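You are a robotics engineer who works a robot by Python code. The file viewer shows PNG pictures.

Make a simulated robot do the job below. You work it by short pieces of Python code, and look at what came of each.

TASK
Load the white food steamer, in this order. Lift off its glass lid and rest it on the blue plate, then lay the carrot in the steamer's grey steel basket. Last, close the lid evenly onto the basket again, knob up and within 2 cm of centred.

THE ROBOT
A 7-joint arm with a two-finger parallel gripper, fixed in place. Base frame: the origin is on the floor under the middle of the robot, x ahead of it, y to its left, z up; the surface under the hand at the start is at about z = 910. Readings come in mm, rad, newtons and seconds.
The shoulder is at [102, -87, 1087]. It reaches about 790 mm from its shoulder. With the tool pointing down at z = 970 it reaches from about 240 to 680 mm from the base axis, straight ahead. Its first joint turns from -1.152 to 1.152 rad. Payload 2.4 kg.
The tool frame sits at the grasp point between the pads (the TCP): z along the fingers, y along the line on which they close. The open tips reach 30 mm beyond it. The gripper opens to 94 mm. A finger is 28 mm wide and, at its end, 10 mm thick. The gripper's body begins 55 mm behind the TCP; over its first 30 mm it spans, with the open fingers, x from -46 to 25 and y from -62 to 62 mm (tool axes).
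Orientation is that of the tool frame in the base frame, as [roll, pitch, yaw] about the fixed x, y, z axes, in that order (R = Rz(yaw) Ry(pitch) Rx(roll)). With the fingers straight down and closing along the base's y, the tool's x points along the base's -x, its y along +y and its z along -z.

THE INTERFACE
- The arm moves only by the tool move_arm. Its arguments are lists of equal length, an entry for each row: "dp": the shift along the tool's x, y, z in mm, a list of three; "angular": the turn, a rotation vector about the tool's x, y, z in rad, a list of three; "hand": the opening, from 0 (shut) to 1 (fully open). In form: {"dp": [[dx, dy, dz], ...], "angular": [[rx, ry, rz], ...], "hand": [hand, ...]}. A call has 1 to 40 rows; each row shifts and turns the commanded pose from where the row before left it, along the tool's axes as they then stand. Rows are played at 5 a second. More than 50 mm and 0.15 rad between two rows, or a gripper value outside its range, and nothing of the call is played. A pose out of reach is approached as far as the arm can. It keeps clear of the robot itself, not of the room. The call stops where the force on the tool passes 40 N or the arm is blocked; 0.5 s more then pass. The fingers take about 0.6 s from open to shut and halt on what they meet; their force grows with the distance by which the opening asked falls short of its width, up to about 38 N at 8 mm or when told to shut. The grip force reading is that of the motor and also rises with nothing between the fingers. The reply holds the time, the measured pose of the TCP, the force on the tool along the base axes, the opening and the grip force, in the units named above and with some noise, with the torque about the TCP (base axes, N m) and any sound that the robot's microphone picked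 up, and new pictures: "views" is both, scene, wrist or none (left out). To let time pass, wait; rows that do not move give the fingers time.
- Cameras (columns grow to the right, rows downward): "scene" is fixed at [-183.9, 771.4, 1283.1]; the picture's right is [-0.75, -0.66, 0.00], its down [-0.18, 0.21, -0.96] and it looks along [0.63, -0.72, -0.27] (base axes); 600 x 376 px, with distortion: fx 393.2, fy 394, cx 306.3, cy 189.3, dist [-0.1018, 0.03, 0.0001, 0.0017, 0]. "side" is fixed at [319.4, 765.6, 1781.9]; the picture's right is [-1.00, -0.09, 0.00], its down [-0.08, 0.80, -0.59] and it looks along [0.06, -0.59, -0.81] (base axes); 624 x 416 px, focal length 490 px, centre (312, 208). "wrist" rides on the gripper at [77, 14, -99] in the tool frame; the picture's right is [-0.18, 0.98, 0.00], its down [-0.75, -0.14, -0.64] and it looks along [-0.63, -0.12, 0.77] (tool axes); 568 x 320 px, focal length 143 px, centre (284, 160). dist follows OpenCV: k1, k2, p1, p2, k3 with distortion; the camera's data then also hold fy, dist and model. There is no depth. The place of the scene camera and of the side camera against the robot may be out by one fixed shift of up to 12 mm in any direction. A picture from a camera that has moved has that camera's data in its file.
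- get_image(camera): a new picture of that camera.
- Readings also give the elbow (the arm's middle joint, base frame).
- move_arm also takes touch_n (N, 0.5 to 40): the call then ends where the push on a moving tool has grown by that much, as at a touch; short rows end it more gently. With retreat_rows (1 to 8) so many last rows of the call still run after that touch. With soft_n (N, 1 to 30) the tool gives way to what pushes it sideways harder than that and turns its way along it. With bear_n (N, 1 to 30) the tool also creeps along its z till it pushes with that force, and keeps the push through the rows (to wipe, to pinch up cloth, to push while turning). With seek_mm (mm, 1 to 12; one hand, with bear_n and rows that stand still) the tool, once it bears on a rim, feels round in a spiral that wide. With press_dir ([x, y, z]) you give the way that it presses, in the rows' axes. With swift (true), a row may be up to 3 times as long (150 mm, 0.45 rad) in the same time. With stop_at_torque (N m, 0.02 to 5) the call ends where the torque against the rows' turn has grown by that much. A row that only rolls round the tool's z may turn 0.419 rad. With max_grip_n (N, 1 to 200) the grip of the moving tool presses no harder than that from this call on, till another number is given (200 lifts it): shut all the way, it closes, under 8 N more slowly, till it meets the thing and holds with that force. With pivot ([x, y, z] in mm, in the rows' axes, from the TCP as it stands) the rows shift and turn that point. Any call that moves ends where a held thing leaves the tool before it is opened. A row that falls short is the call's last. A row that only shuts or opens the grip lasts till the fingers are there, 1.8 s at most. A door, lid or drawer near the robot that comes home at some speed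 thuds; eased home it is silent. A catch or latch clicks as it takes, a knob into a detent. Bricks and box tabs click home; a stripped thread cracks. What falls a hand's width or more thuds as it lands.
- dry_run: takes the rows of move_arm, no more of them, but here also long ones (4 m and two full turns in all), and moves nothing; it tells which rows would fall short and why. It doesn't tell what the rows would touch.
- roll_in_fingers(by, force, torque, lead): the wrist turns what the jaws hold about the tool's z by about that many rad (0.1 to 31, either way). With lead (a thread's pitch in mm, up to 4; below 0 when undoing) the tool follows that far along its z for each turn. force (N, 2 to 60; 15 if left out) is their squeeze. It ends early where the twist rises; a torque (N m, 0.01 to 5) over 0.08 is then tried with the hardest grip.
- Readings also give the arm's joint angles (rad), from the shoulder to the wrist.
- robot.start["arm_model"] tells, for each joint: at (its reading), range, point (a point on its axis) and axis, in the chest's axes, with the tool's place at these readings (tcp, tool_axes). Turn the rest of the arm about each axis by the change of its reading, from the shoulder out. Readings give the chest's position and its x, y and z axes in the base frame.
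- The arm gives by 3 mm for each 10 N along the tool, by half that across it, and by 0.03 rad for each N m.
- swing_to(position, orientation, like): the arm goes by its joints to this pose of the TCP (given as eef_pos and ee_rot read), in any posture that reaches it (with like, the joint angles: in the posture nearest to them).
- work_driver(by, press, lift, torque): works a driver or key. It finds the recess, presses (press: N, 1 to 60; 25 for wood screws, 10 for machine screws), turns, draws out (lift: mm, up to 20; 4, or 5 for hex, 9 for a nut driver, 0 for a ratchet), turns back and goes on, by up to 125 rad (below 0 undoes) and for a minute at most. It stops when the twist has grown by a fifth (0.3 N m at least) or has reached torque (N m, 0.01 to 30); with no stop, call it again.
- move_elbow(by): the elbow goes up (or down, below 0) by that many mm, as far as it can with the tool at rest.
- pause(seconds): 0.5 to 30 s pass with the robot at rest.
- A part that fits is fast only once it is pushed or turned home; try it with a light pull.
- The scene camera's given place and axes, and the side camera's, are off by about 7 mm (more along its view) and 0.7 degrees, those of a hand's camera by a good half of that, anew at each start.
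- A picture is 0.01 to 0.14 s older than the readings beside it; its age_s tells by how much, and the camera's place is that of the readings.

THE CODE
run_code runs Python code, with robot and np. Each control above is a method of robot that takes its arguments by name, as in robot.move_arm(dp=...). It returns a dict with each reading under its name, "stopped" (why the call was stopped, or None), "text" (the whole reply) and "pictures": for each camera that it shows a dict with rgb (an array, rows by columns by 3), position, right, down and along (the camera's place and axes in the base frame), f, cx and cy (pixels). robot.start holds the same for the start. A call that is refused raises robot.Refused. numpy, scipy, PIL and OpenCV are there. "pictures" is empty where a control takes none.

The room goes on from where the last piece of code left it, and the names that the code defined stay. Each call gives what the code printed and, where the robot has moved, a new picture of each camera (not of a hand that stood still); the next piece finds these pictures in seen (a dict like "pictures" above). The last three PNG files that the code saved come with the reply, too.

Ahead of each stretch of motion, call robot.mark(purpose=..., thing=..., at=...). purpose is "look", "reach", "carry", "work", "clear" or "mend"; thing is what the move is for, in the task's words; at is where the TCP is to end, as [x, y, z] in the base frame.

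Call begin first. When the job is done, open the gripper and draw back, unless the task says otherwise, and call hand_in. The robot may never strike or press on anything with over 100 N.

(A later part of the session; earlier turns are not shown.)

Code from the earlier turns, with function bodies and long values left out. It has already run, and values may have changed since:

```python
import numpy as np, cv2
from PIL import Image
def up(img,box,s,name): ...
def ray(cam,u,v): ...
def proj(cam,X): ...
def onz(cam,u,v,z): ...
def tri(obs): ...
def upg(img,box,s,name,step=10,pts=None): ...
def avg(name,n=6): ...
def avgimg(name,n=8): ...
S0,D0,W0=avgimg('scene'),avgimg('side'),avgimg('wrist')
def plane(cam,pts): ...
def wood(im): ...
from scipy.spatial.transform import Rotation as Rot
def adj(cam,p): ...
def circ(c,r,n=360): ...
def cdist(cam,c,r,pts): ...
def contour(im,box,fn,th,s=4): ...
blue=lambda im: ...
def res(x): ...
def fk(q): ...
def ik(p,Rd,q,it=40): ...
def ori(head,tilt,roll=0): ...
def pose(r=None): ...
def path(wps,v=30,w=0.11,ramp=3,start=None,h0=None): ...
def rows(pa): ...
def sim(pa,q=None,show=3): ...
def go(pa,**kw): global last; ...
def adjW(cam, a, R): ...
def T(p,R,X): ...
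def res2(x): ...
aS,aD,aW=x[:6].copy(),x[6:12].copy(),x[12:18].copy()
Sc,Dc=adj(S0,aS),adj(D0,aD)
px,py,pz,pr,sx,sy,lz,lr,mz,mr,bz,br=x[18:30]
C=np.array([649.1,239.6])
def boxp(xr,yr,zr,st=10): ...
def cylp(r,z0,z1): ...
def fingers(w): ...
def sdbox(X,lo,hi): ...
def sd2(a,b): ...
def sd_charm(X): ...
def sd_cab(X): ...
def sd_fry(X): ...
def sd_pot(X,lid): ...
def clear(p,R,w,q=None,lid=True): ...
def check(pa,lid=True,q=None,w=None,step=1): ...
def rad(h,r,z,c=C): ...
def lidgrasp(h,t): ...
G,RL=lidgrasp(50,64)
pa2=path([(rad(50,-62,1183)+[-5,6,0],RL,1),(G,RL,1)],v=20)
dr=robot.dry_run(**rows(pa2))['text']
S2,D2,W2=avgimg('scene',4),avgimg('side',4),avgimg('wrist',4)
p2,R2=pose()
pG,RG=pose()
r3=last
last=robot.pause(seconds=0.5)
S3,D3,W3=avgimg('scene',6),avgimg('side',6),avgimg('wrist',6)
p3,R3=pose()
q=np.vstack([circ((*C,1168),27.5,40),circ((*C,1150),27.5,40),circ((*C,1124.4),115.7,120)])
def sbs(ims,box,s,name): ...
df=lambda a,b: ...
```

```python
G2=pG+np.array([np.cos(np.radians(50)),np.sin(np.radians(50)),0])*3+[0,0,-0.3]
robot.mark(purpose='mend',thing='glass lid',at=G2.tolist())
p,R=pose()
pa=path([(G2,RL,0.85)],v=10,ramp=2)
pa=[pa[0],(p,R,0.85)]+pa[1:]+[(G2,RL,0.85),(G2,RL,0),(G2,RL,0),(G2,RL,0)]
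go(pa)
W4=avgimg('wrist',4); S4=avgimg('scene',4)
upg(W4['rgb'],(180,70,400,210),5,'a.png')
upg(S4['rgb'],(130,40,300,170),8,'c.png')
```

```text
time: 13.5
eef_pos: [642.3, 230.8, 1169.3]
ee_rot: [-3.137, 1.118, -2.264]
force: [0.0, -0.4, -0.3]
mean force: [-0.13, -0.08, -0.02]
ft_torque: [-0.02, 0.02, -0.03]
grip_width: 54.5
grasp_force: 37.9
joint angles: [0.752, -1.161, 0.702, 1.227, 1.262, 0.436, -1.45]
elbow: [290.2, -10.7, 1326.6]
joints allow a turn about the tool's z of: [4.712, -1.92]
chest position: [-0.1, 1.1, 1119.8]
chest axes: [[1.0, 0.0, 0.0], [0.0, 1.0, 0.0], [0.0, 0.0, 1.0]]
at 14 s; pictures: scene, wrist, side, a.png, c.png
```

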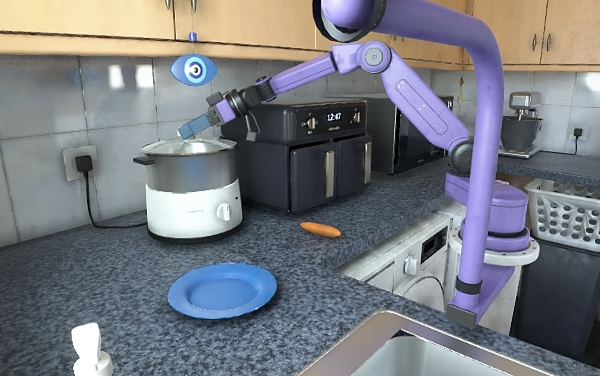

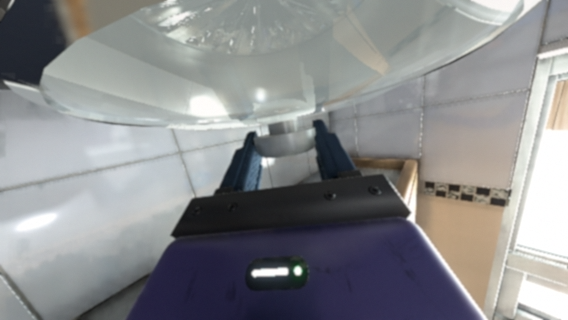

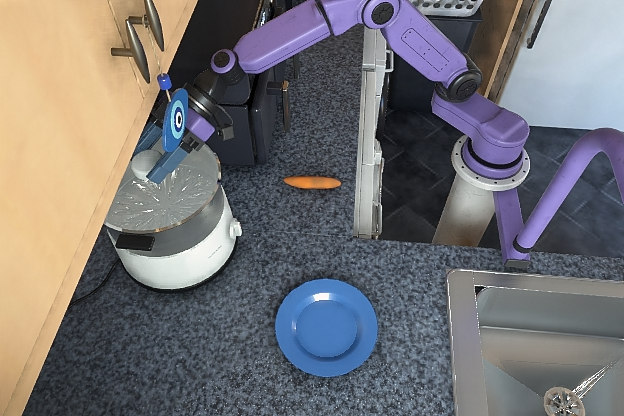

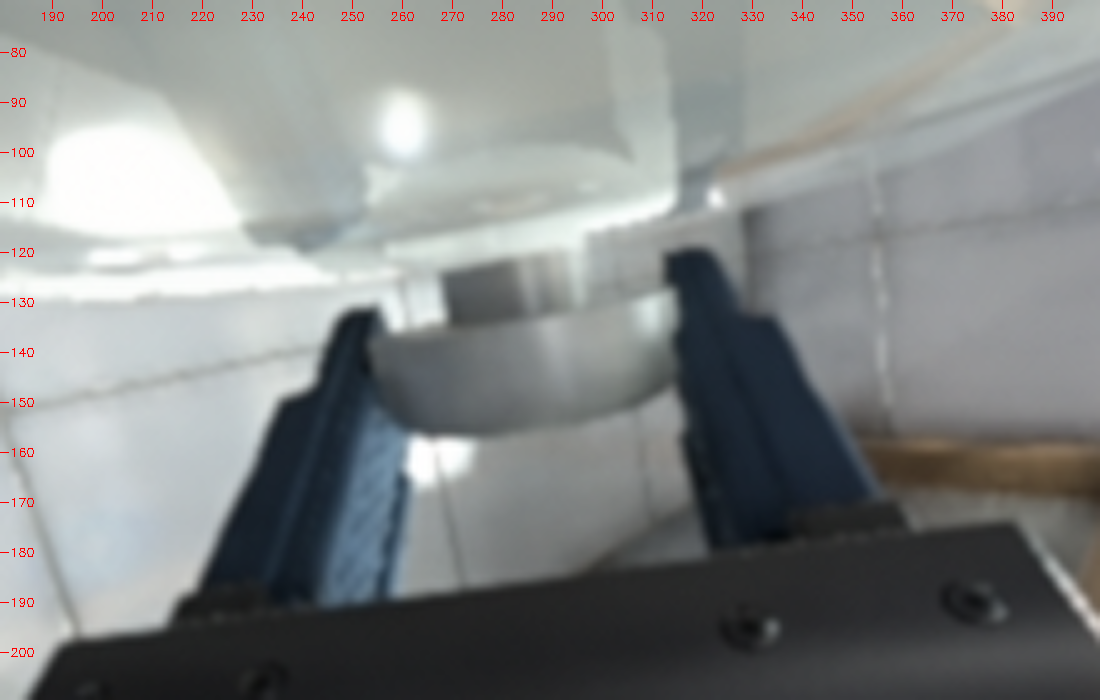

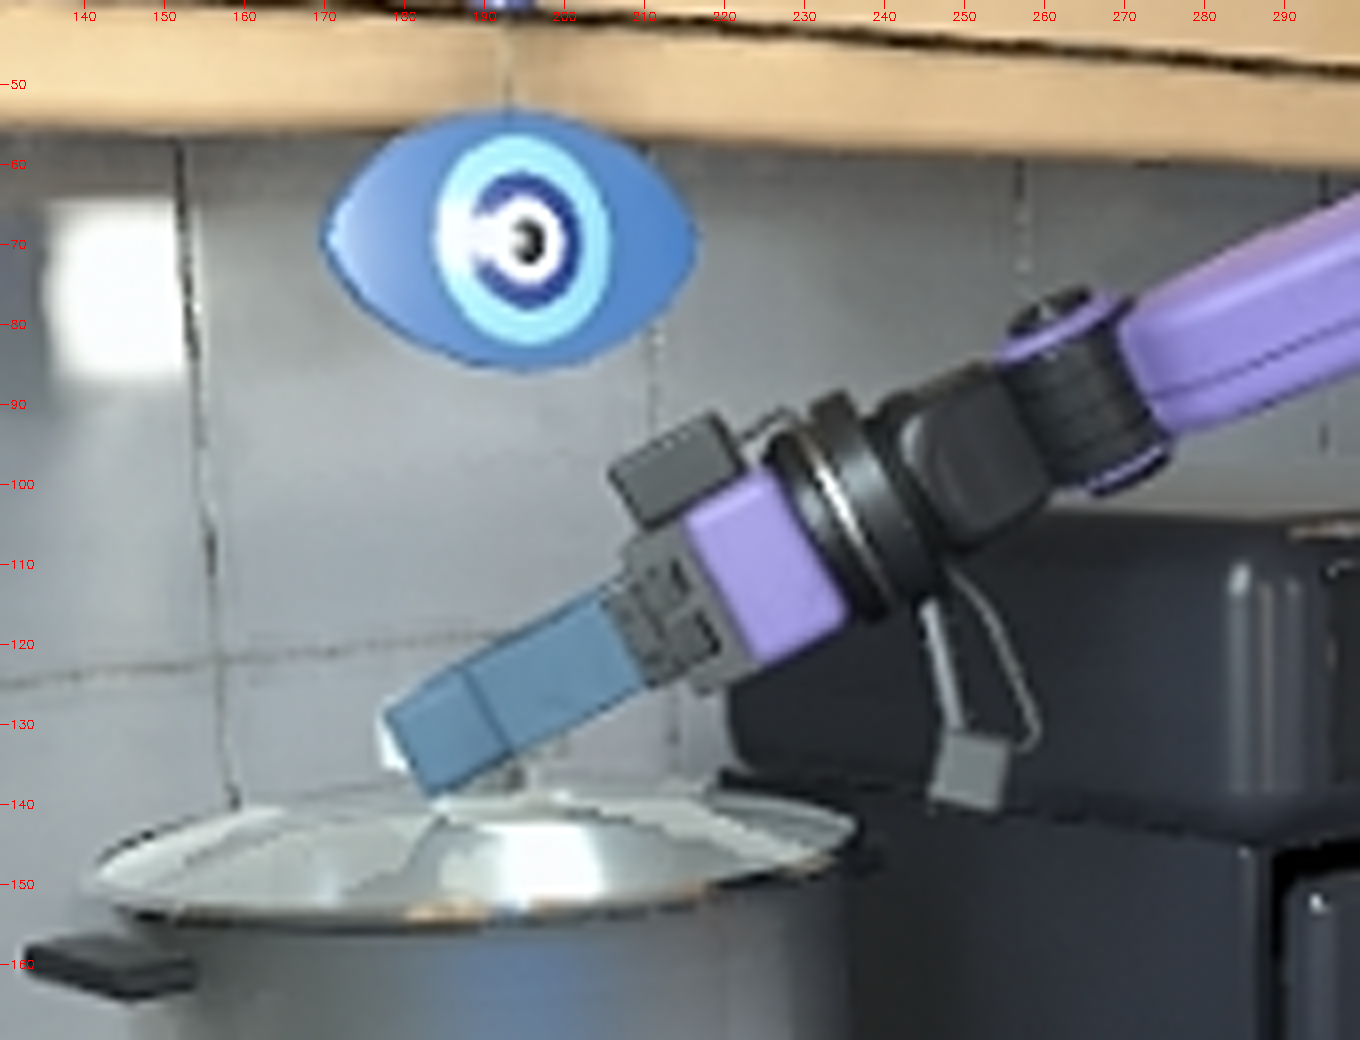

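```python
pG,RG=pose()
robot.mark(purpose='carry',thing='glass lid',at=(pG+[0,0,25]).tolist())
pa=path([(pG+[0,0,25],RG,0)],v=7,ramp=2); pa+= [pa[-1]]*2
go(pa)
S5,D5,W5=avgimg('scene',6),avgimg('side',4),avgimg('wrist',4); r5=last
upg(S5['rgb'],(130,40,300,170),8,'c.png')
sbs([W4['rgb'],W5['rgb']],(180,70,400,210),3.5,'a.png')
```

```text
time: 15.2
eef_pos: [642.1, 232.2, 1194.4]
ee_rot: [-3.136, 1.118, -2.261]
force: [0.3, 0.1, -3.7]
mean force: [0.02, 0.38, -2.61]
ft_torque: [-0.04, 0.04, 0.01]
grip_width: 54.5
grasp_force: 37.7
joint angles: [0.682, -1.086, 0.646, 1.229, 1.157, 0.459, -1.337]
elbow: [284.3, -6.7, 1337.1]
joints allow a turn about the tool's z of: [4.712, -2.094]
chest position: [-0.1, 1.1, 1119.8]
chest axes: [[1.0, 0.0, 0.0], [0.0, 1.0, 0.0], [0.0, 0.0, 1.0]]
at 15 s; pictures: scene, wrist, side, c.png, a.png
```

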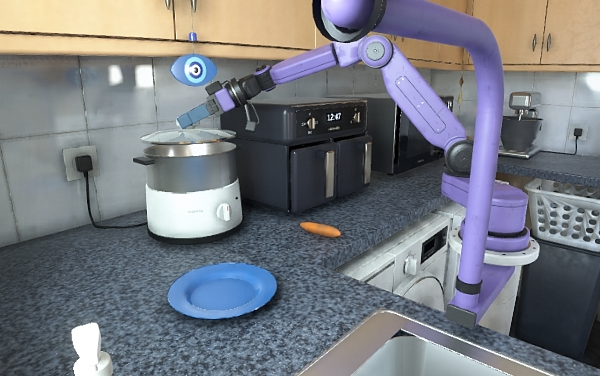

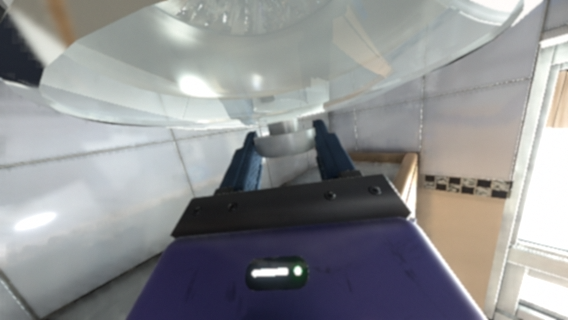

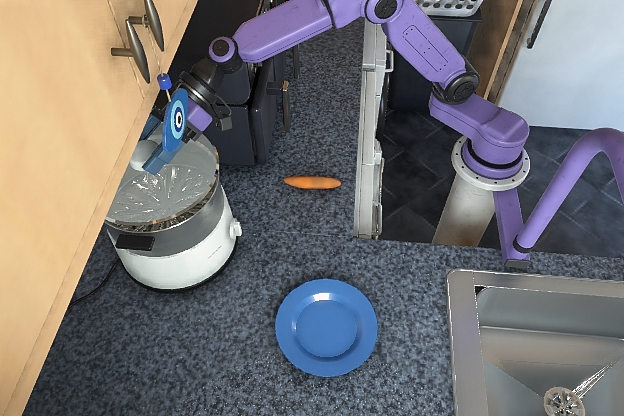

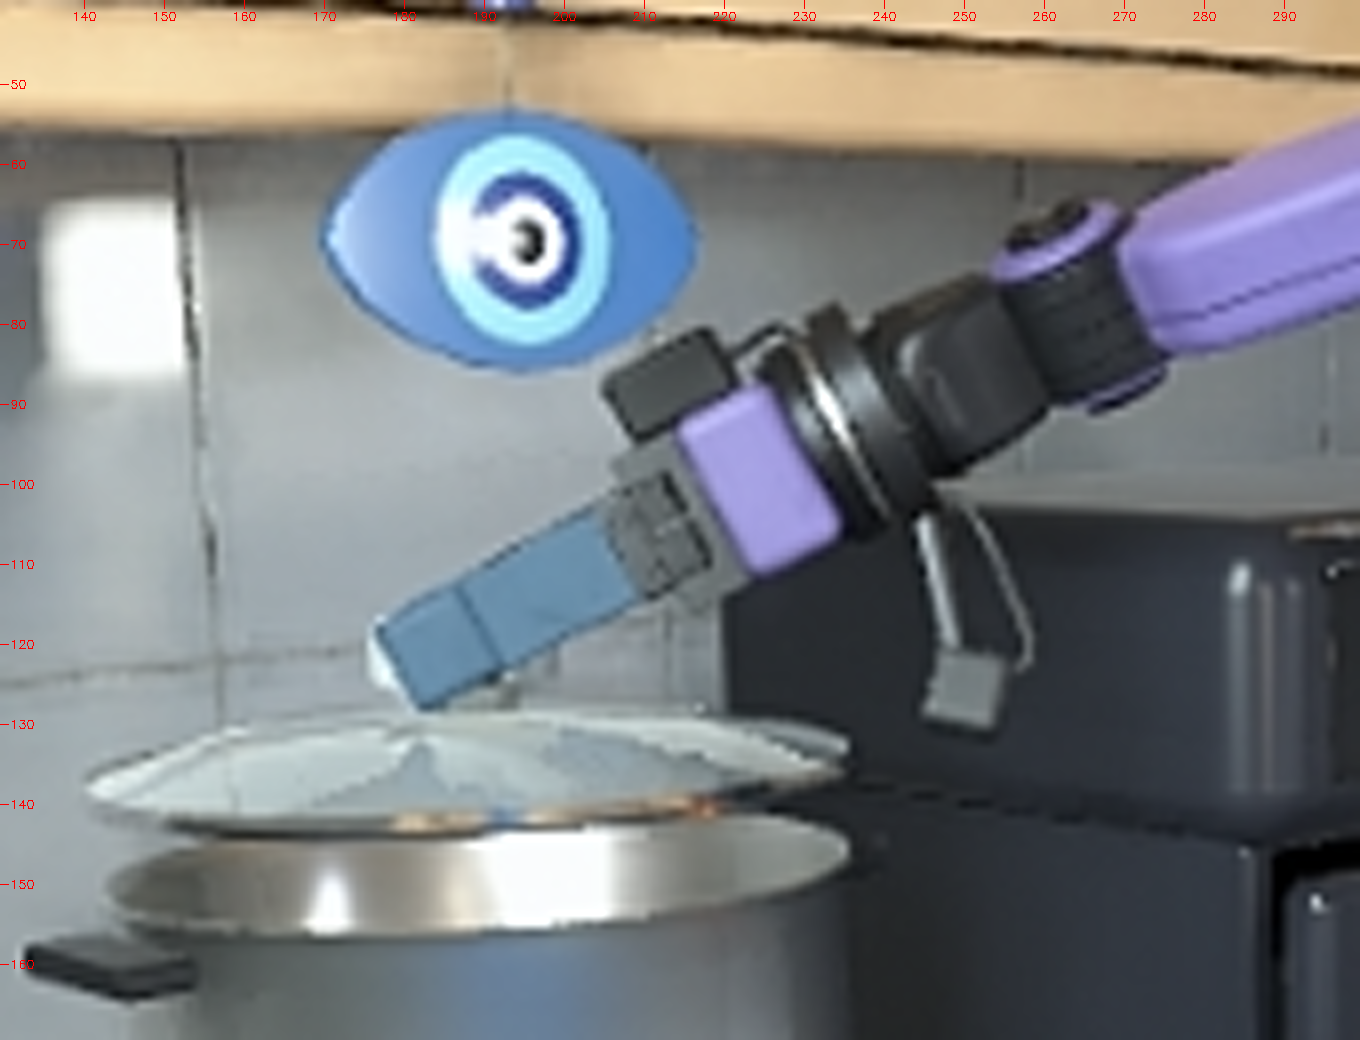

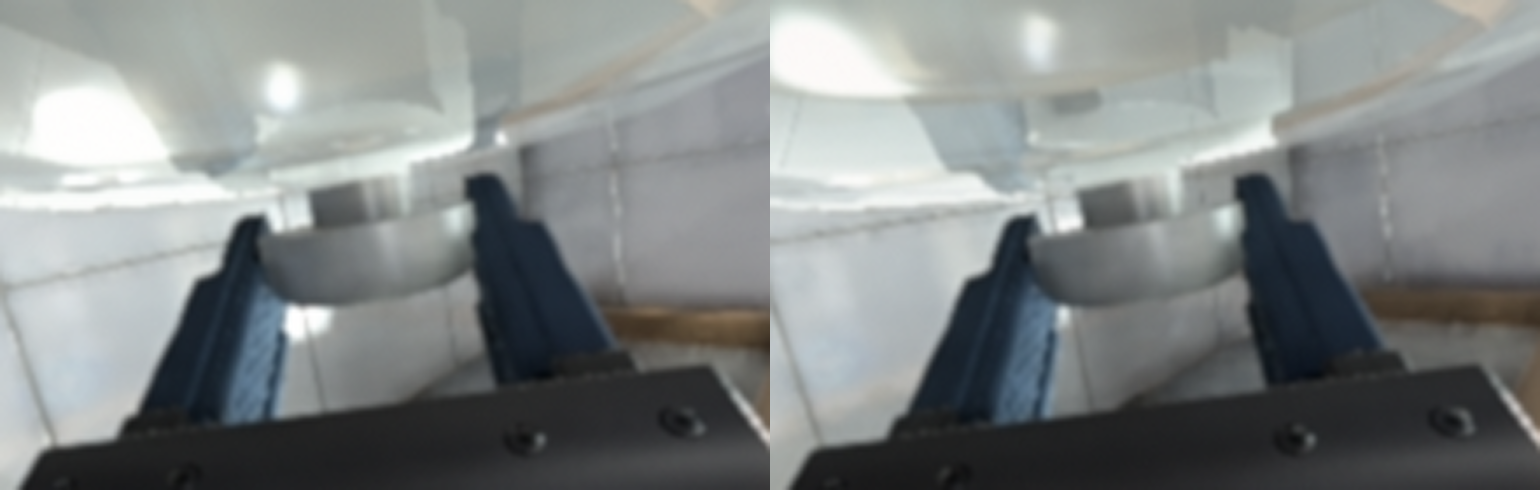

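```python
cT=RG.T@(np.r_[C,1124.4]-pG); print(cT)
PL=np.array([px,py]); print(PL)
def Rz(a): return Rot.from_euler('z',a,degrees=True).as_matrix()
def lidpose(xy,z,dh,h=0):
    R=Rz(dh)@RG; return (np.r_[xy,z]-R@cT,R,h)
pa3=path([lidpose((540,238),1153,2),lidpose((395,305),1146,17),lidpose((340,385),1060,31),lidpose(PL,952,35)],v=28)
qs=check(pa3,lid=False,w=55)
for p,R,h in pa3:
    c=p+R@cT; X=np.vstack([circ(c-[0,0,4],r,60) for r in (116,100,80,60,40,20)])
    print(int(sd_pot(X,False).min()),int(sd_fry(X).min()),end=' | ')
print(robot.dry_run(**rows(pa3+[lidpose(PL,925,35)]))['text'])
```

```text
[35.51303746  0.52877107 29.63502272]
[333.06829807 400.22518737]
0 [ 642.  232. 1194.] [ 0.69 -1.09  0.65  1.23  1.16  0.46 -1.34] {'charm': 22, 'cab': 27, 'fry': 53, 'pot': 33, 'top': 164}
1 [ 635.  232. 1195.] [ 0.71 -1.12  0.63  1.25  1.18  0.45 -1.36] {'charm': 22, 'cab': 32, 'fry': 52, 'pot': 36, 'top': 164}
2 [ 622.  231. 1196.] [ 0.75 -1.17  0.6   1.3   1.21  0.44 -1.39] {'charm': 18, 'cab': 41, 'fry': 52, 'pot': 44, 'top': 164}
3 [ 602.  230. 1196.] [ 0.8  -1.25  0.56  1.37  1.26  0.41 -1.43] {'charm': 14, 'cab': 45, 'fry': 52, 'pot': 57, 'top': 164}
4 [ 575.  229. 1197.] [ 0.87 -1.35  0.51  1.45  1.32  0.38 -1.5 ] {'charm': 17, 'cab': 53, 'fry': 58, 'pot': 49, 'top': 164}
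5 [ 548.  229. 1198.] [ 0.94 -1.44  0.46  1.53  1.39  0.36 -1.56] {'charm': 28, 'cab': 69, 'fry': 69, 'pot': 49, 'top': 164}
6 [ 521.  230. 1198.] [ 1.01 -1.54  0.42  1.6   1.46  0.35 -1.63] {'charm': 45, 'cab': 86, 'fry': 83, 'pot': 50, 'top': 164}
7 [ 495.  235. 1197.] [ 1.06 -1.62  0.38  1.65  1.51  0.34 -1.69] {'charm': 64, 'cab': 103, 'fry': 91, 'pot': 48, 'top': 164}
8 [ 470.  245. 1197.] [ 1.09 -1.7   0.35  1.7   1.56  0.34 -1.74] {'charm': 74, 'cab': 118, 'fry': 106, 'pot': 53, 'top': 164}
9 [ 446.  257. 1196.] [ 1.11 -1.76  0.33  1.73  1.6   0.34 -1.78] {'charm': 89, 'cab': 135, 'fry': 124, 'pot': 67, 'top': 164}
10 [ 423.  271. 1194.] [ 1.12 -1.81  0.32  1.76  1.63  0.35 -1.81] {'charm': 107, 'cab': 152, 'fry': 144, 'pot': 86, 'top': 164}
11 [ 401.  286. 1192.] [ 1.12 -1.85  0.31  1.77  1.65  0.36 -1.84] {'charm': 125, 'cab': 169, 'fry': 165, 'pot': 107, 'top': 164}
12 [ 382.  304. 1187.] [ 1.11 -1.89  0.33  1.77  1.68  0.38 -1.88] {'charm': 140, 'cab': 185, 'fry': 177, 'pot': 128, 'top': 164}
13 [ 368.  323. 1174.] [ 1.11 -1.93  0.37  1.76  1.73  0.4  -1.95] {'charm': 153, 'cab': 201, 'fry': 186, 'pot': 143, 'top': 164}
14 [ 356.  341. 1157.] [ 1.12 -1.97  0.43  1.74  1.8   0.42 -2.03] {'charm': 167, 'cab': 216, 'fry': 194, 'pot': 150, 'top': 164}
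15 [ 347.  357. 1138.] [ 1.12 -1.99  0.49  1.72  1.86  0.45 -2.12] {'charm': 181, 'cab': 230, 'fry': 201, 'pot': 154, 'top': 164}
16 [ 341.  370. 1116.] [ 1.12 -2.01  0.56  1.7   1.93  0.48 -2.21] {'charm': 192, 'cab': 244, 'fry': 209, 'pot': 160, 'top': 157}
17 [ 337.  378. 1090.] [ 1.12 -2.02  0.63  1.68  1.99  0.52 -2.3 ] {'charm': 205, 'cab': 261, 'fry': 212, 'pot': 162, 'top': 131}
18 [ 335.  383. 1064.] [ 1.12 -2.02  0.7   1.67  2.06  0.56 -2.39] {'charm': 220, 'cab': 276, 'fry': 214, 'pot': 161, 'top': 105}
19 [ 333.  387. 1037.] [ 1.12 -2.02  0.77  1.66  2.11  0.6  -2.47] {'charm': 237, 'cab': 290, 'fry': 215, 'pot': 158, 'top': 78}
20 [ 333.  389. 1017.] [ 1.12 -2.03  0.82  1.65  2.15  0.62 -2.53] {'charm': 249, 'cab': 295, 'fry': 215, 'pot': 156, 'top': 58}
21 [ 333.  389. 1004.] [ 1.12 -2.03  0.86  1.64  2.18  0.64 -2.57] {'charm': 256, 'cab': 295, 'fry': 215, 'pot': 156, 'top': 45}
22 [333. 389. 997.] [ 1.12 -2.03  0.88  1.64  2.2   0.65 -2.59] {'charm': 259, 'cab': 295, 'fry': 215, 'pot': 156, 'top': 38}
22 95 | 22 94 | 23 93 | 24 92 | 25 92 | 25 91 | 25 92 | 25 98 | 24 109 | 23 124 | 22 144 | 29 165 | 47 190 | 65 213 | 82 233 | 97 252 | 106 267 | 109 276 | 114 282 | 117 286 | 119 288 | 119 288 | 119 288 | every row is in reach
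at 15 s; pictures: scene, wrist, side
```

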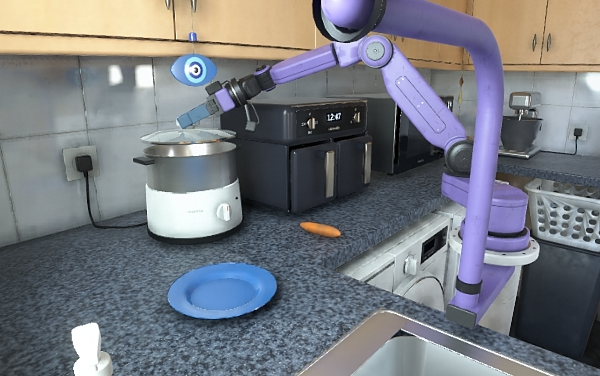

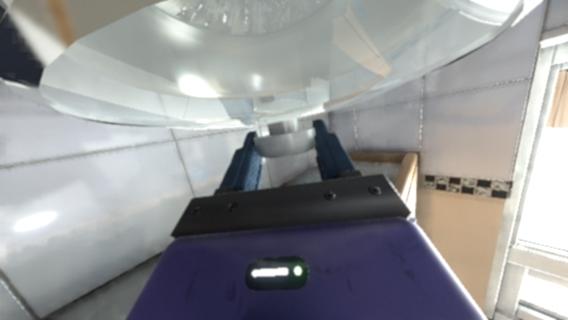

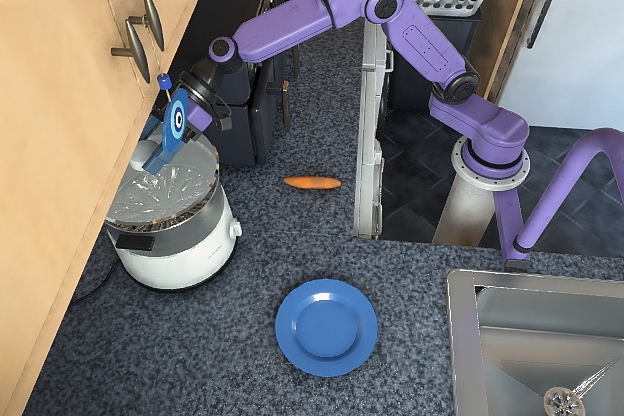

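```python
DH=42
pa3=path([lidpose((540,222),1148,2),lidpose((395,300),1144,20),lidpose((340,385),1055,37),lidpose(PL,948,DH)],v=28)
qs=check(pa3[:8],lid=False,w=55); print(sim(pa3,show=0)[-1].round(2))
dr=robot.dry_run(**rows(pa3+[lidpose(PL,922,DH)]))['text']; print(dr); assert 'every row' in dr
robot.mark(purpose='carry',thing='glass lid',at=lidpose(PL,930,DH)[0].tolist())
go(pa3)
S6,D6,W6=avgimg('scene',6),avgimg('side',6),avgimg('wrist',4); r6=last
p,R=pose(); c=p+R@cT; print(c)
q=np.vstack([circ(c,115.7,90),circ((*PL,pz),pr,60)])
upg(S6['rgb'],(140,190,340,330),6,'a.png',pts=proj(Sc,q))
upg(D6['rgb'],(250,220,410,390),6,'b.png',pts=proj(Dc,q))
```

```text
0 [ 642.  232. 1194.] [ 0.69 -1.09  0.65  1.23  1.16  0.46 -1.34] {'charm': 22, 'cab': 27, 'fry': 53, 'pot': 33, 'top': 164}
1 [ 636.  230. 1194.] [ 0.71 -1.12  0.63  1.25  1.18  0.46 -1.36] {'charm': 24, 'cab': 32, 'fry': 51, 'pot': 37, 'top': 164}
2 [ 623.  225. 1194.] [ 0.76 -1.17  0.6   1.3   1.22  0.44 -1.4 ] {'charm': 22, 'cab': 42, 'fry': 47, 'pot': 45, 'top': 164}
3 [ 603.  220. 1194.] [ 0.83 -1.26  0.56  1.38  1.28  0.43 -1.46] {'charm': 21, 'cab': 47, 'fry': 44, 'pot': 59, 'top': 164}
4 [ 576.  215. 1194.] [ 0.92 -1.36  0.51  1.46  1.35  0.41 -1.54] {'charm': 26, 'cab': 56, 'fry': 47, 'pot': 46, 'top': 164}
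5 [ 548.  213. 1193.] [ 0.99 -1.46  0.46  1.54  1.43  0.39 -1.62] {'charm': 40, 'cab': 73, 'fry': 58, 'pot': 44, 'top': 164}
6 [ 521.  214. 1193.] [ 1.06 -1.56  0.42  1.61  1.5   0.38 -1.69] {'charm': 54, 'cab': 90, 'fry': 68, 'pot': 44, 'top': 164}
7 [ 494.  221. 1192.] [ 1.11 -1.64  0.38  1.67  1.55  0.38 -1.75] {'charm': 71, 'cab': 107, 'fry': 77, 'pot': 43, 'top': 164}
[ 1.09 -1.96  0.91  1.57  1.98  0.72 -2.47]
every row is in reach
time: 20.0
eef_pos: [335.3, 389.9, 991.1]
ee_rot: [-3.13, 1.118, -1.533]
force: [-0.4, 0.6, -2.8]
ft_torque: [-0.04, 0.0, 0.01]
grip_width: 54.5
grasp_force: 38.2
joint angles: [0.873, -1.765, 0.853, 1.721, 2.105, 0.742, -2.608]
elbow: [236.7, 82.5, 1292.3]
joints allow a turn about the tool's z of: [5.934, -0.524]
chest position: [-0.1, 1.1, 1119.8]
chest axes: [[1.0, 0.0, 0.0], [0.0, 1.0, 0.0], [0.0, 0.0, 1.0]]
[334.6948923  401.0010985  946.19911519]
at 20 s; pictures: scene, wrist, side, a.png, b.png
```

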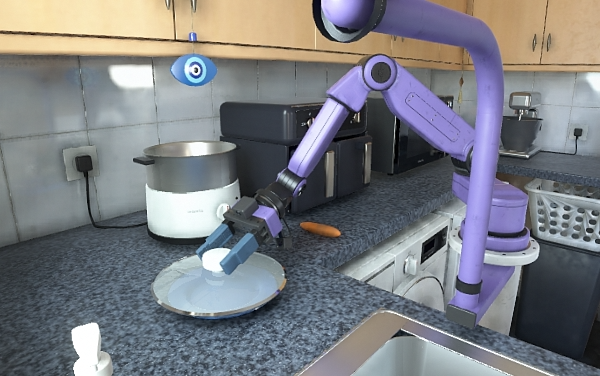

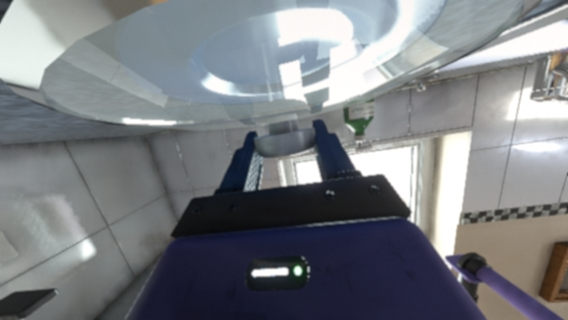

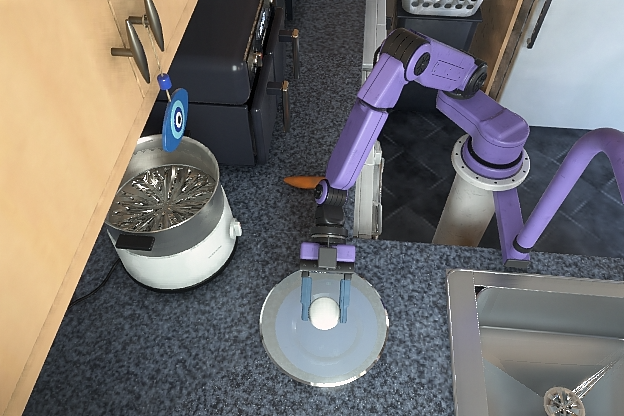

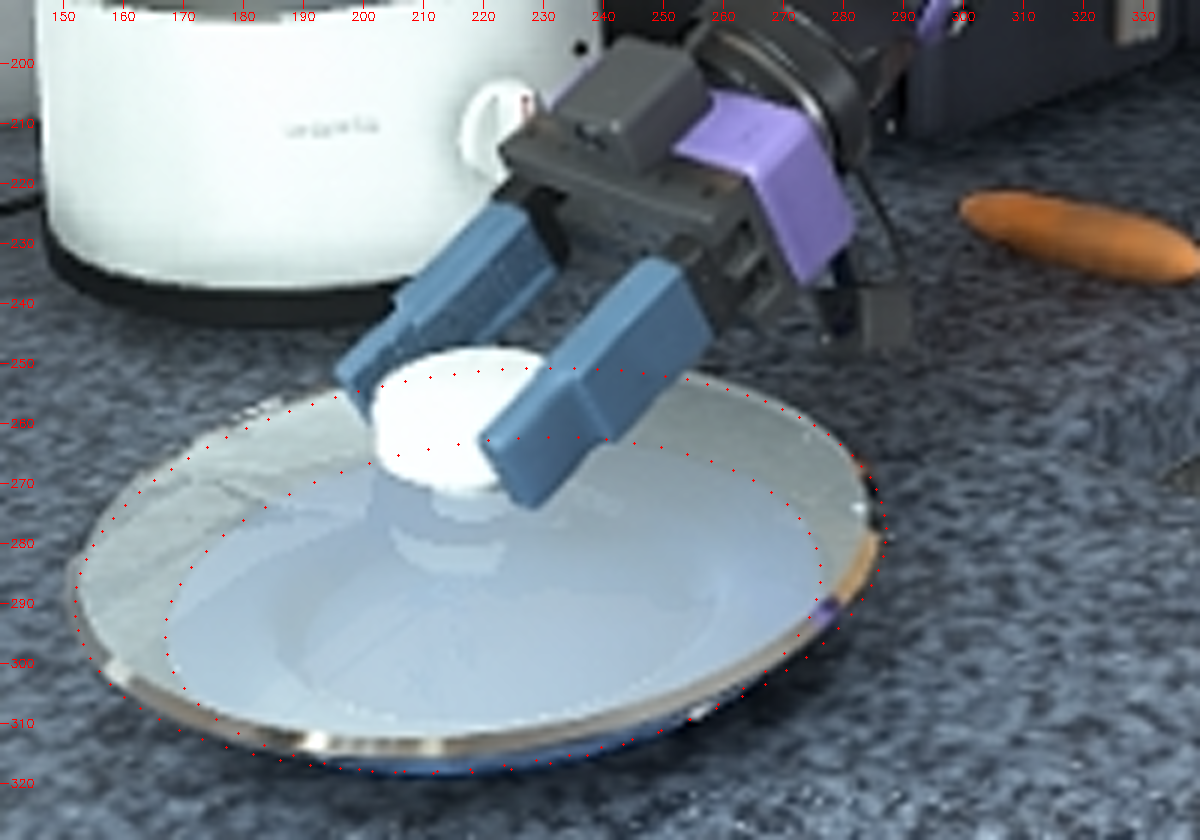

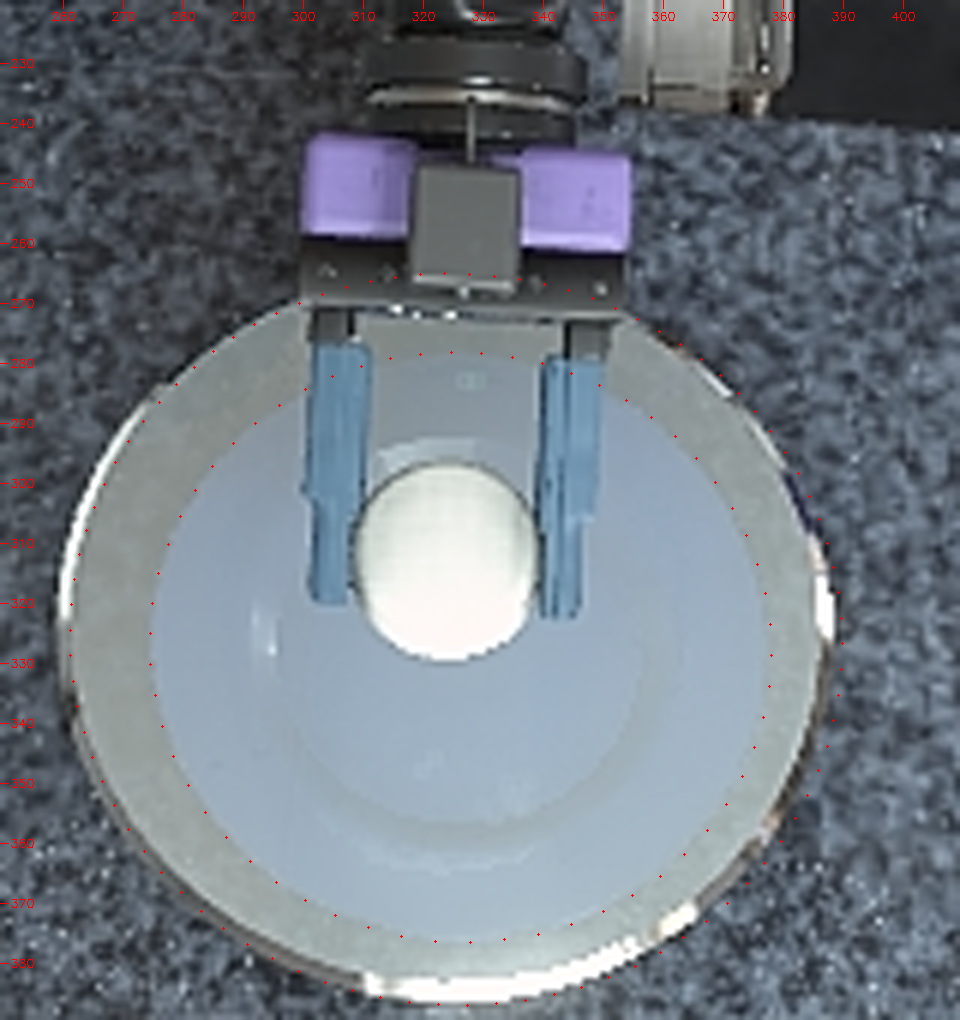

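```python
p,R=pose()
offs=[(-1.2,-0.2,-3),(-2.4,-0.4,-6.5),(-3,-0.5,-9.5)]+[(-3,-0.5,-9.5-2*k) for k in range(1,10)]
pa=[(p,R,0)]+[(p+o,R,0) for o in np.array(offs)]
robot.mark(purpose='carry',thing='glass lid',at=(p+[-3,-0.5,-17]).tolist())
go(pa,touch_n=3)
S7,D7=avgimg('scene',6),avgimg('side',6); r7=last
p,R=pose(); c=p+R@cT; print(c)
q=np.vstack([circ(c,115.7,90),circ((*PL,pz),pr,60)])
upg(S7['rgb'],(140,190,340,335),6,'a.png',pts=proj(Sc,q))
```

```text
time: 21.6
eef_pos: [332.8, 389.4, 982.0]
ee_rot: [-3.132, 1.116, -1.535]
force: [-0.5, -1.3, -2.0]
ft_torque: [-0.02, 0.04, -0.01]
grip_width: 54.5
grasp_force: 38.4
joint angles: [0.881, -1.778, 0.881, 1.719, 2.133, 0.752, -2.639]
elbow: [234.7, 85.4, 1285.0]
joints allow a turn about the tool's z of: [5.934, -0.524]
chest position: [-0.1, 1.1, 1119.8]
chest axes: [[1.0, 0.0, 0.0], [0.0, 1.0, 0.0], [0.0, 0.0, 1.0]]
stopped in row 6: the force on the tool changed by as much as was asked; the commanded pose now lies on the row's line, as far along as the tool got
[332.16108425 400.41001289 937.07716168]
at 22 s; pictures: scene, wrist, side, a.png
```

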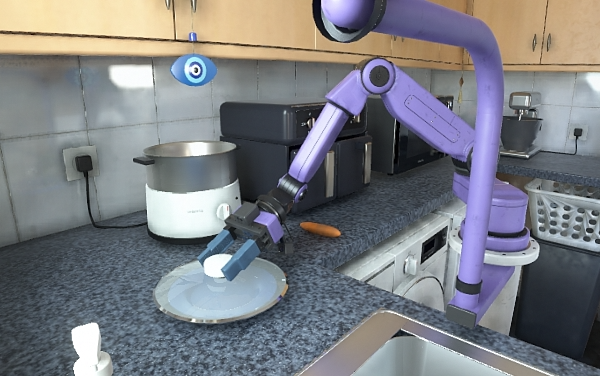

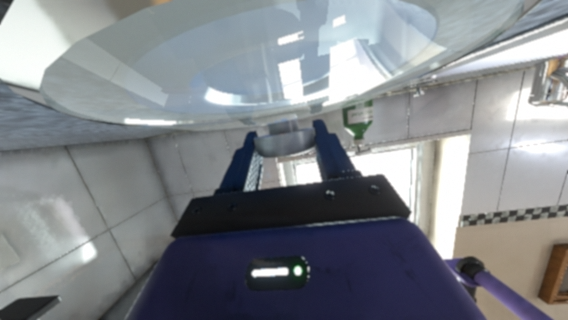

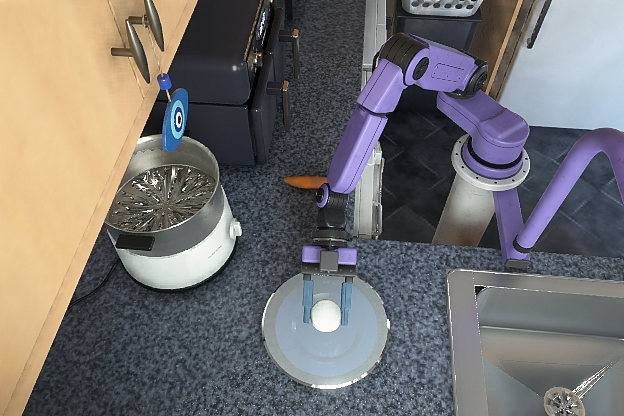

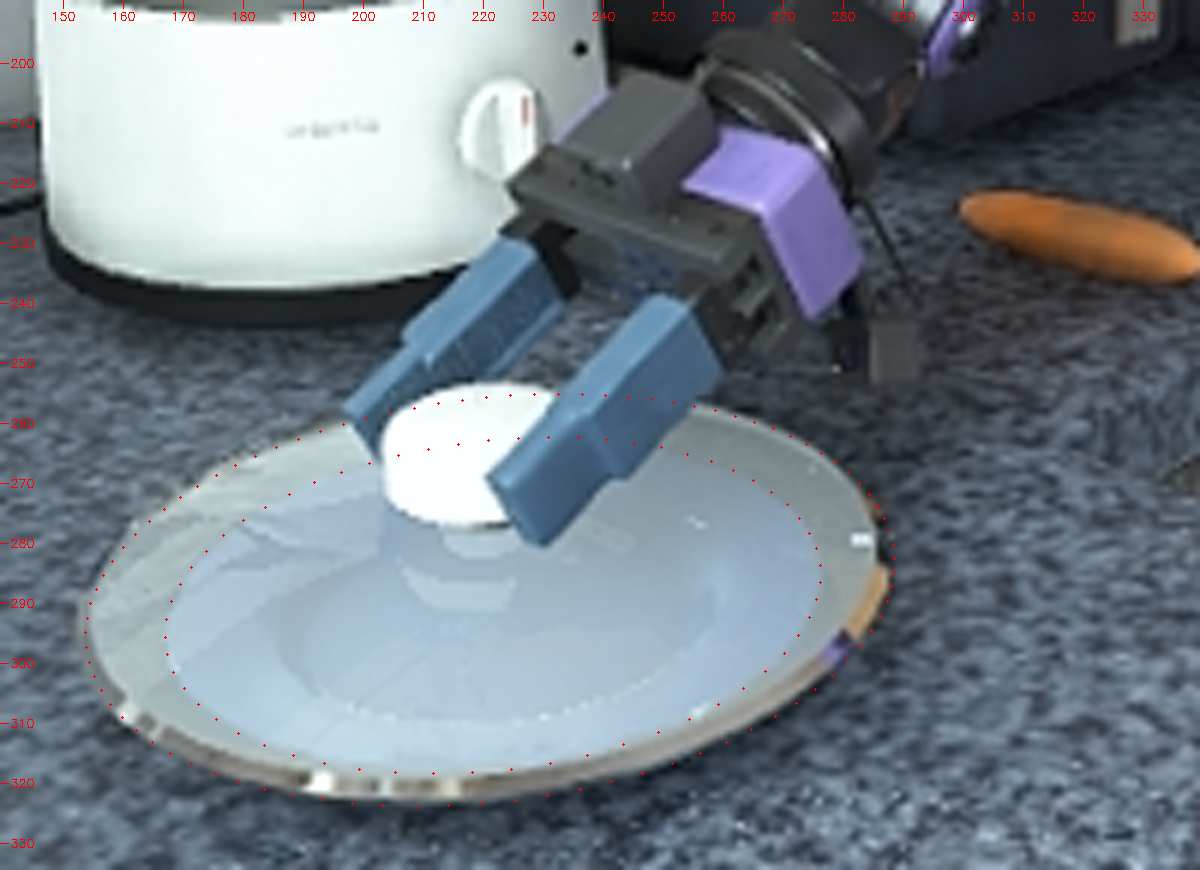

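```python
org=lambda im: im[...,0]-im[...,2]
Wc0=adj(W0,aW)
cS=contour(S0['rgb'],(290,212,350,245),org,45); cD=contour(D0['rgb'],(275,168,350,196),org,45); cW=contour(W0['rgb'],(292,62,316,120),org,40)
for nm,cam,c in (('S',Sc,cS),('D',Dc,cD),('W',Wc0,cW)):
    Xs=np.array([onz(cam,u,v,923.5) for u,v in c])
    print(nm,Xs[:,0].min().round(1),Xs[:,0].max().round(1))
    if nm!='S':
        for xx in range(335,456,15):
            s=Xs[np.abs(Xs[:,0]-xx)<3]; print('  ',xx,((s[:,1].min()+s[:,1].max())/2).round(1),np.ptp(s[:,1]).round(1))
print(tri([(Sc,*cS.mean(0)),(Dc,*cD.mean(0)),(Wc0,*cW.mean(0))]))
q=np.vstack([circ((*C,1121),110,90),circ((*C,1041),105,60)])
upg(D7['rgb'],(95,120,255,300),7,'a.png',pts=proj(Dc,q))
upg(S7['rgb'],(120,120,260,200),8,'b.png',pts=proj(Sc,q))
```

```text
S 324.0 449.1
D 325.6 455.2
   335 60.9 23.2
   350 61.3 32.1
   365 61.7 35.3
   380 62.6 36.0
   395 63.4 37.1
   410 64.5 36.7
   425 63.8 32.1
   440 62.9 26.3
   455 61.4 11.7
W 324.3 453.8
   335 59.5 21.4
   350 58.6 29.0
   365 58.9 33.4
   380 58.4 36.0
   395 58.9 36.7
   410 59.1 34.9
   425 57.9 30.4
   440 56.2 25.0
   455 54.6 7.5
(array([387.4,  58.9, 920.3]), [1.4, 3.1, 3.0])
at 22 s; pictures: a.png, b.png
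```

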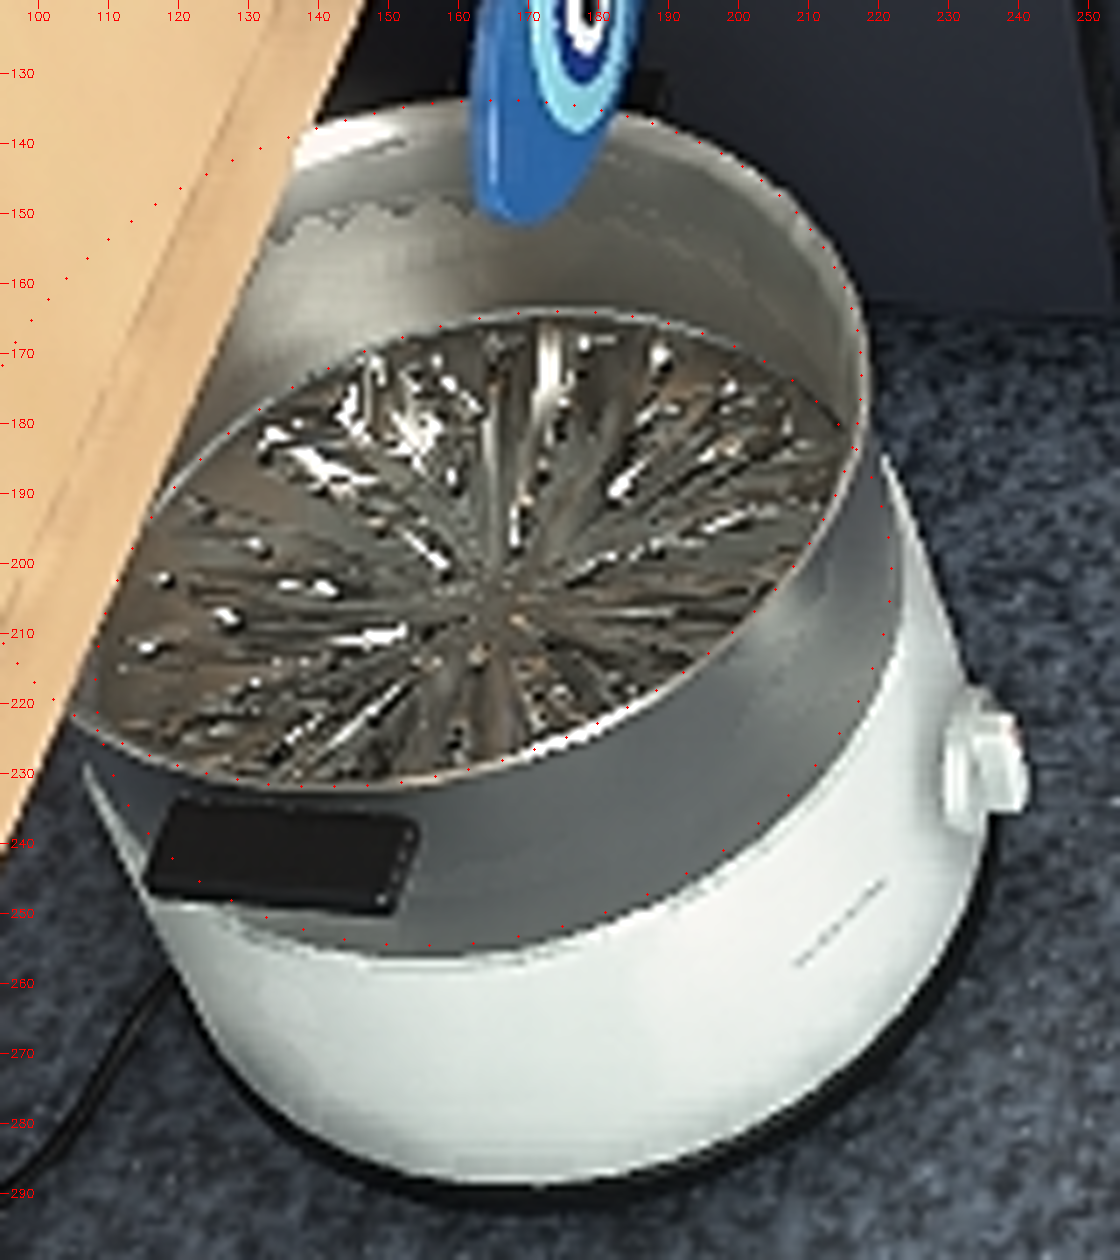

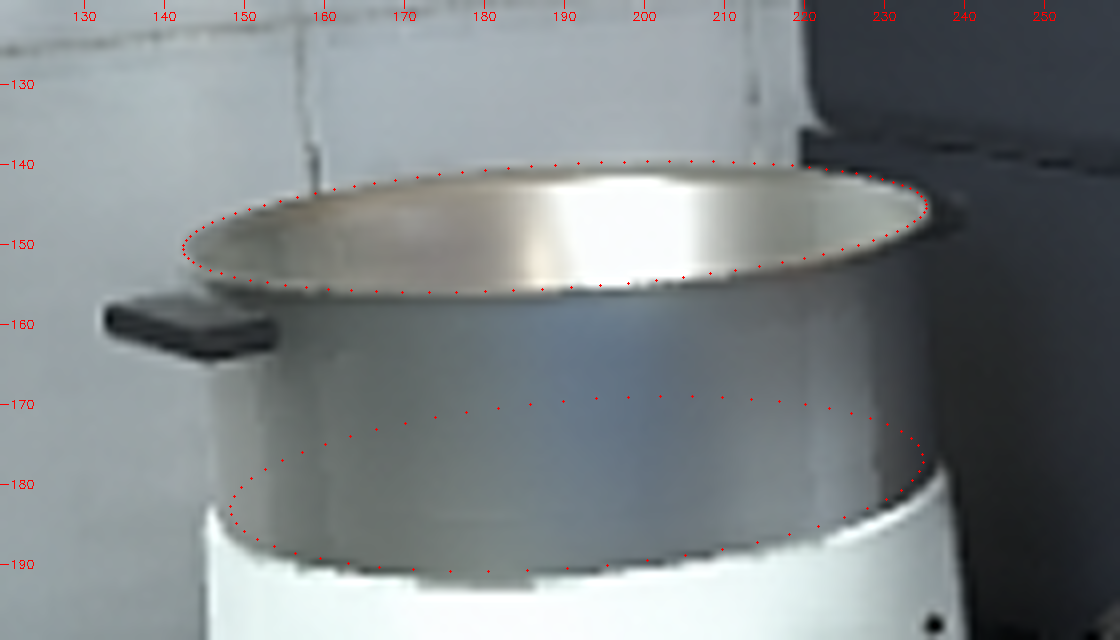

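```python
import time
from scipy.optimize import minimize
CS=np.c_[np.linspace(-58,58,9),np.zeros(9),np.zeros(9)]; CR=np.array([8,12,14.5,15.5,15.5,15.5,14,11,8.])
def sd_wall(X):
    r=np.linalg.norm(X[:,:2]-C,axis=1); z=X[:,2]
    return np.minimum(sd2(np.abs(r-108)-4,z-1122),sdbox(X,(618,104,1103),(680,134,1115)))
def boxe(xr,yr,zr,st=13):
    B=boxp(xr,yr,zr,st); n=sum((np.isclose(B[:,i],r[0])|np.isclose(B[:,i],r[1])).astype(int) for i,r in enumerate((xr,yr,zr))); return B[n>=2]
HB=np.vstack([boxe((-14,14),(-33,33),(0,30)),boxe((-15,15),(-38,38),(-55,0),20),boxe((-25,25),(-48,48),(-103,-55)),boxe((-47,-25),(-17,17),(-95,-55)),cylp(36,-137,-105)[::2],cylp(29,-175,-137)[::2],[[0,0,-198,39],[83,16,-108,20],[60,8,-115,7],[65,8,-130,5],[45,4,-125,10]]])
def grasp_c(tg,s=0):
    R=ori(0,tg); sn,cs=np.sin(np.radians(tg)),np.cos(np.radians(tg))
    dz=-12+30*cs+14*abs(sn)   # TCP above the carrot's axis
    return np.array([s-dz*sn/cs,0,dz]),R
def cpose(v,tg,s=0):
    M=Rot.from_euler('ZYX',[v[3],-v[4],v[5]],degrees=True).as_matrix(); o,R=grasp_c(tg,s)
    return v[:3]+M@o,M@R,v[:3]+CS@M.T
SH=np.array([115,-60,1120.])
def cl(v,tg,s):
    p,R,cs=cpose(v,tg,s); w=p-198*R[:,2]
    d=w-SH; L=np.linalg.norm(d); el=np.arcsin(d[2]/L)-np.arccos(min(1,(L*L+270**2-292**2)/(2*L*270)))-0.1; hd=d[:2]/np.linalg.norm(d[:2])
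    F=w-np.outer([30,60,90,130],np.r_[hd*np.cos(el),np.sin(el)])
    X=np.vstack([p+HB[:,:3]@R.T,cs,F]); r=np.r_[HB[:,3],CR,[34]*4]
    return np.array([(sd_charm(X)-r).min(),(sd_cab(X)-r).min(),(sdbox(X,(497,-360,900),(900,30,1215))-r).min(),(sd_wall(X)-r).min(),565-L])
def unpack(z):
    tg,s=z[:2]; ph=np.radians(z[5]); drop=max(0,12*np.cos(ph)+31*abs(np.sin(ph))-14)
    F=np.array([z[2],z[3],1056+drop,z[4],0,z[5]]); return tg,s,[z[18:24],z[12:18],z[6:12],F],drop
def cost(z,pr=False):
    tg,s,Wp,drop=unpack(z)
    vs=[Wp[0]]+[a+(b-a)*t for a,b in zip(Wp[:-1],Wp[1:]) for t in (.25,.5,.75,1)]
    c=np.array([cl(v,tg,s) for v in vs])
    if pr: print('tg,s,drop',round(tg,1),round(s,1),round(drop,1)); print(np.round(Wp,0)); print(c.min(0).round(1))
    sm=np.log(np.exp(-c/3).sum())*3
    return sm+1.0*drop+0.01*s*s+0.003*tg*tg+0.05*max(0,Wp[0][0]-480)**2+sum(2e-4*np.sum((b-a)[:3]**2)+2e-3*np.sum((b-a)[3:]**2) for a,b in zip(Wp[:-1],Wp[1:]))
inits={'beneath':[10,0, 660,240,45,0, 650,230,1110,45,15,0, 625,205,1165,45,35,0, 480,160,1170,30,30,0],
 'camright':[0,0, 650,220,135,8, 640,215,1100,135,0,25, 610,195,1160,135,0,45, 480,160,1165,120,0,40],
 'camleft':[0,0, 650,220,-45,-8, 640,215,1100,-45,0,-25, 610,195,1160,-45,0,-45, 480,160,1165,-40,0,-40]}
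for k in inits:
    z=np.array(inits[k],float)
    print(k,cpose(z[12:18],0)[1][:,2].round(2))
t=time.time(); cost(np.array(inits['beneath'],float)); print(time.time()-t)
```

```text
beneath [ 0.41  0.41 -0.82]
camright [-0.5  -0.5  -0.71]
camleft [-0.5  -0.5  -0.71]
0.0048258304595947266
at 22 s; pictures: none, as the robot has not moved
```

```python
inits={'beneath':[10,0, 660,240,45,0, 650,230,1110,45,15,0, 625,205,1165,45,35,0, 480,160,1170,30,30,0],
 'camright':[0,0, 650,220,135,-8, 640,215,1100,135,0,-25, 610,195,1160,135,0,-45, 480,160,1165,120,0,-40],
 'camleft':[0,0, 650,220,-45,8, 640,215,1100,-45,0,25, 610,195,1160,-45,0,45, 480,160,1165,-40,0,40]}
sols={}
for k in inits:
    t=time.time()
    o=minimize(cost,np.array(inits[k],float),method='L-BFGS-B',options=dict(eps=0.2,maxfun=2500))
    sols[k]=o.x; print(k,round(o.fun,1),round(time.time()-t)); cost(o.x,True)
```

```text
beneath -4.2 6
tg,s,drop 24.0 -2.3 0
[[ 481.  162. 1173.   36.   27.   -0.]
 [ 626.  211. 1177.   40.   26.   -0.]
 [ 653.  237. 1112.   44.   20.   -3.]
 [ 640.  232. 1056.   54.    0.    2.]]
[23.2 21.9 53.2 17.6 25.5]
camright 0.9 11
tg,s,drop -6.0 -5.6 14.4
[[ 480.  177. 1186.  147.  -10.  -51.]
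 [ 572.  187. 1191.  150.  -10.  -56.]
 [ 663.  257. 1141.  150.   -4.  -56.]
 [ 667.  270. 1070.  152.    0.  -38.]]
[28.1 30.5 33.  26.3 27.1]
camleft 1.9 8
tg,s,drop -11.3 -2.1 12.2
[[ 4.800e+02  1.760e+02  1.180e+03 -5.000e+01  1.000e+00  5.200e+01]
 [ 5.780e+02  1.960e+02  1.184e+03 -4.800e+01  3.000e+00  5.400e+01]
 [ 6.600e+02  2.580e+02  1.122e+03 -4.800e+01  6.000e+00  5.000e+01]
 [ 6.550e+02  2.600e+02  1.068e+03 -5.200e+01  0.000e+00  3.100e+01]]
[25.3 28.  46.8 22.9 22.6]
at 22 s; pictures: none, as the robot has not moved
```

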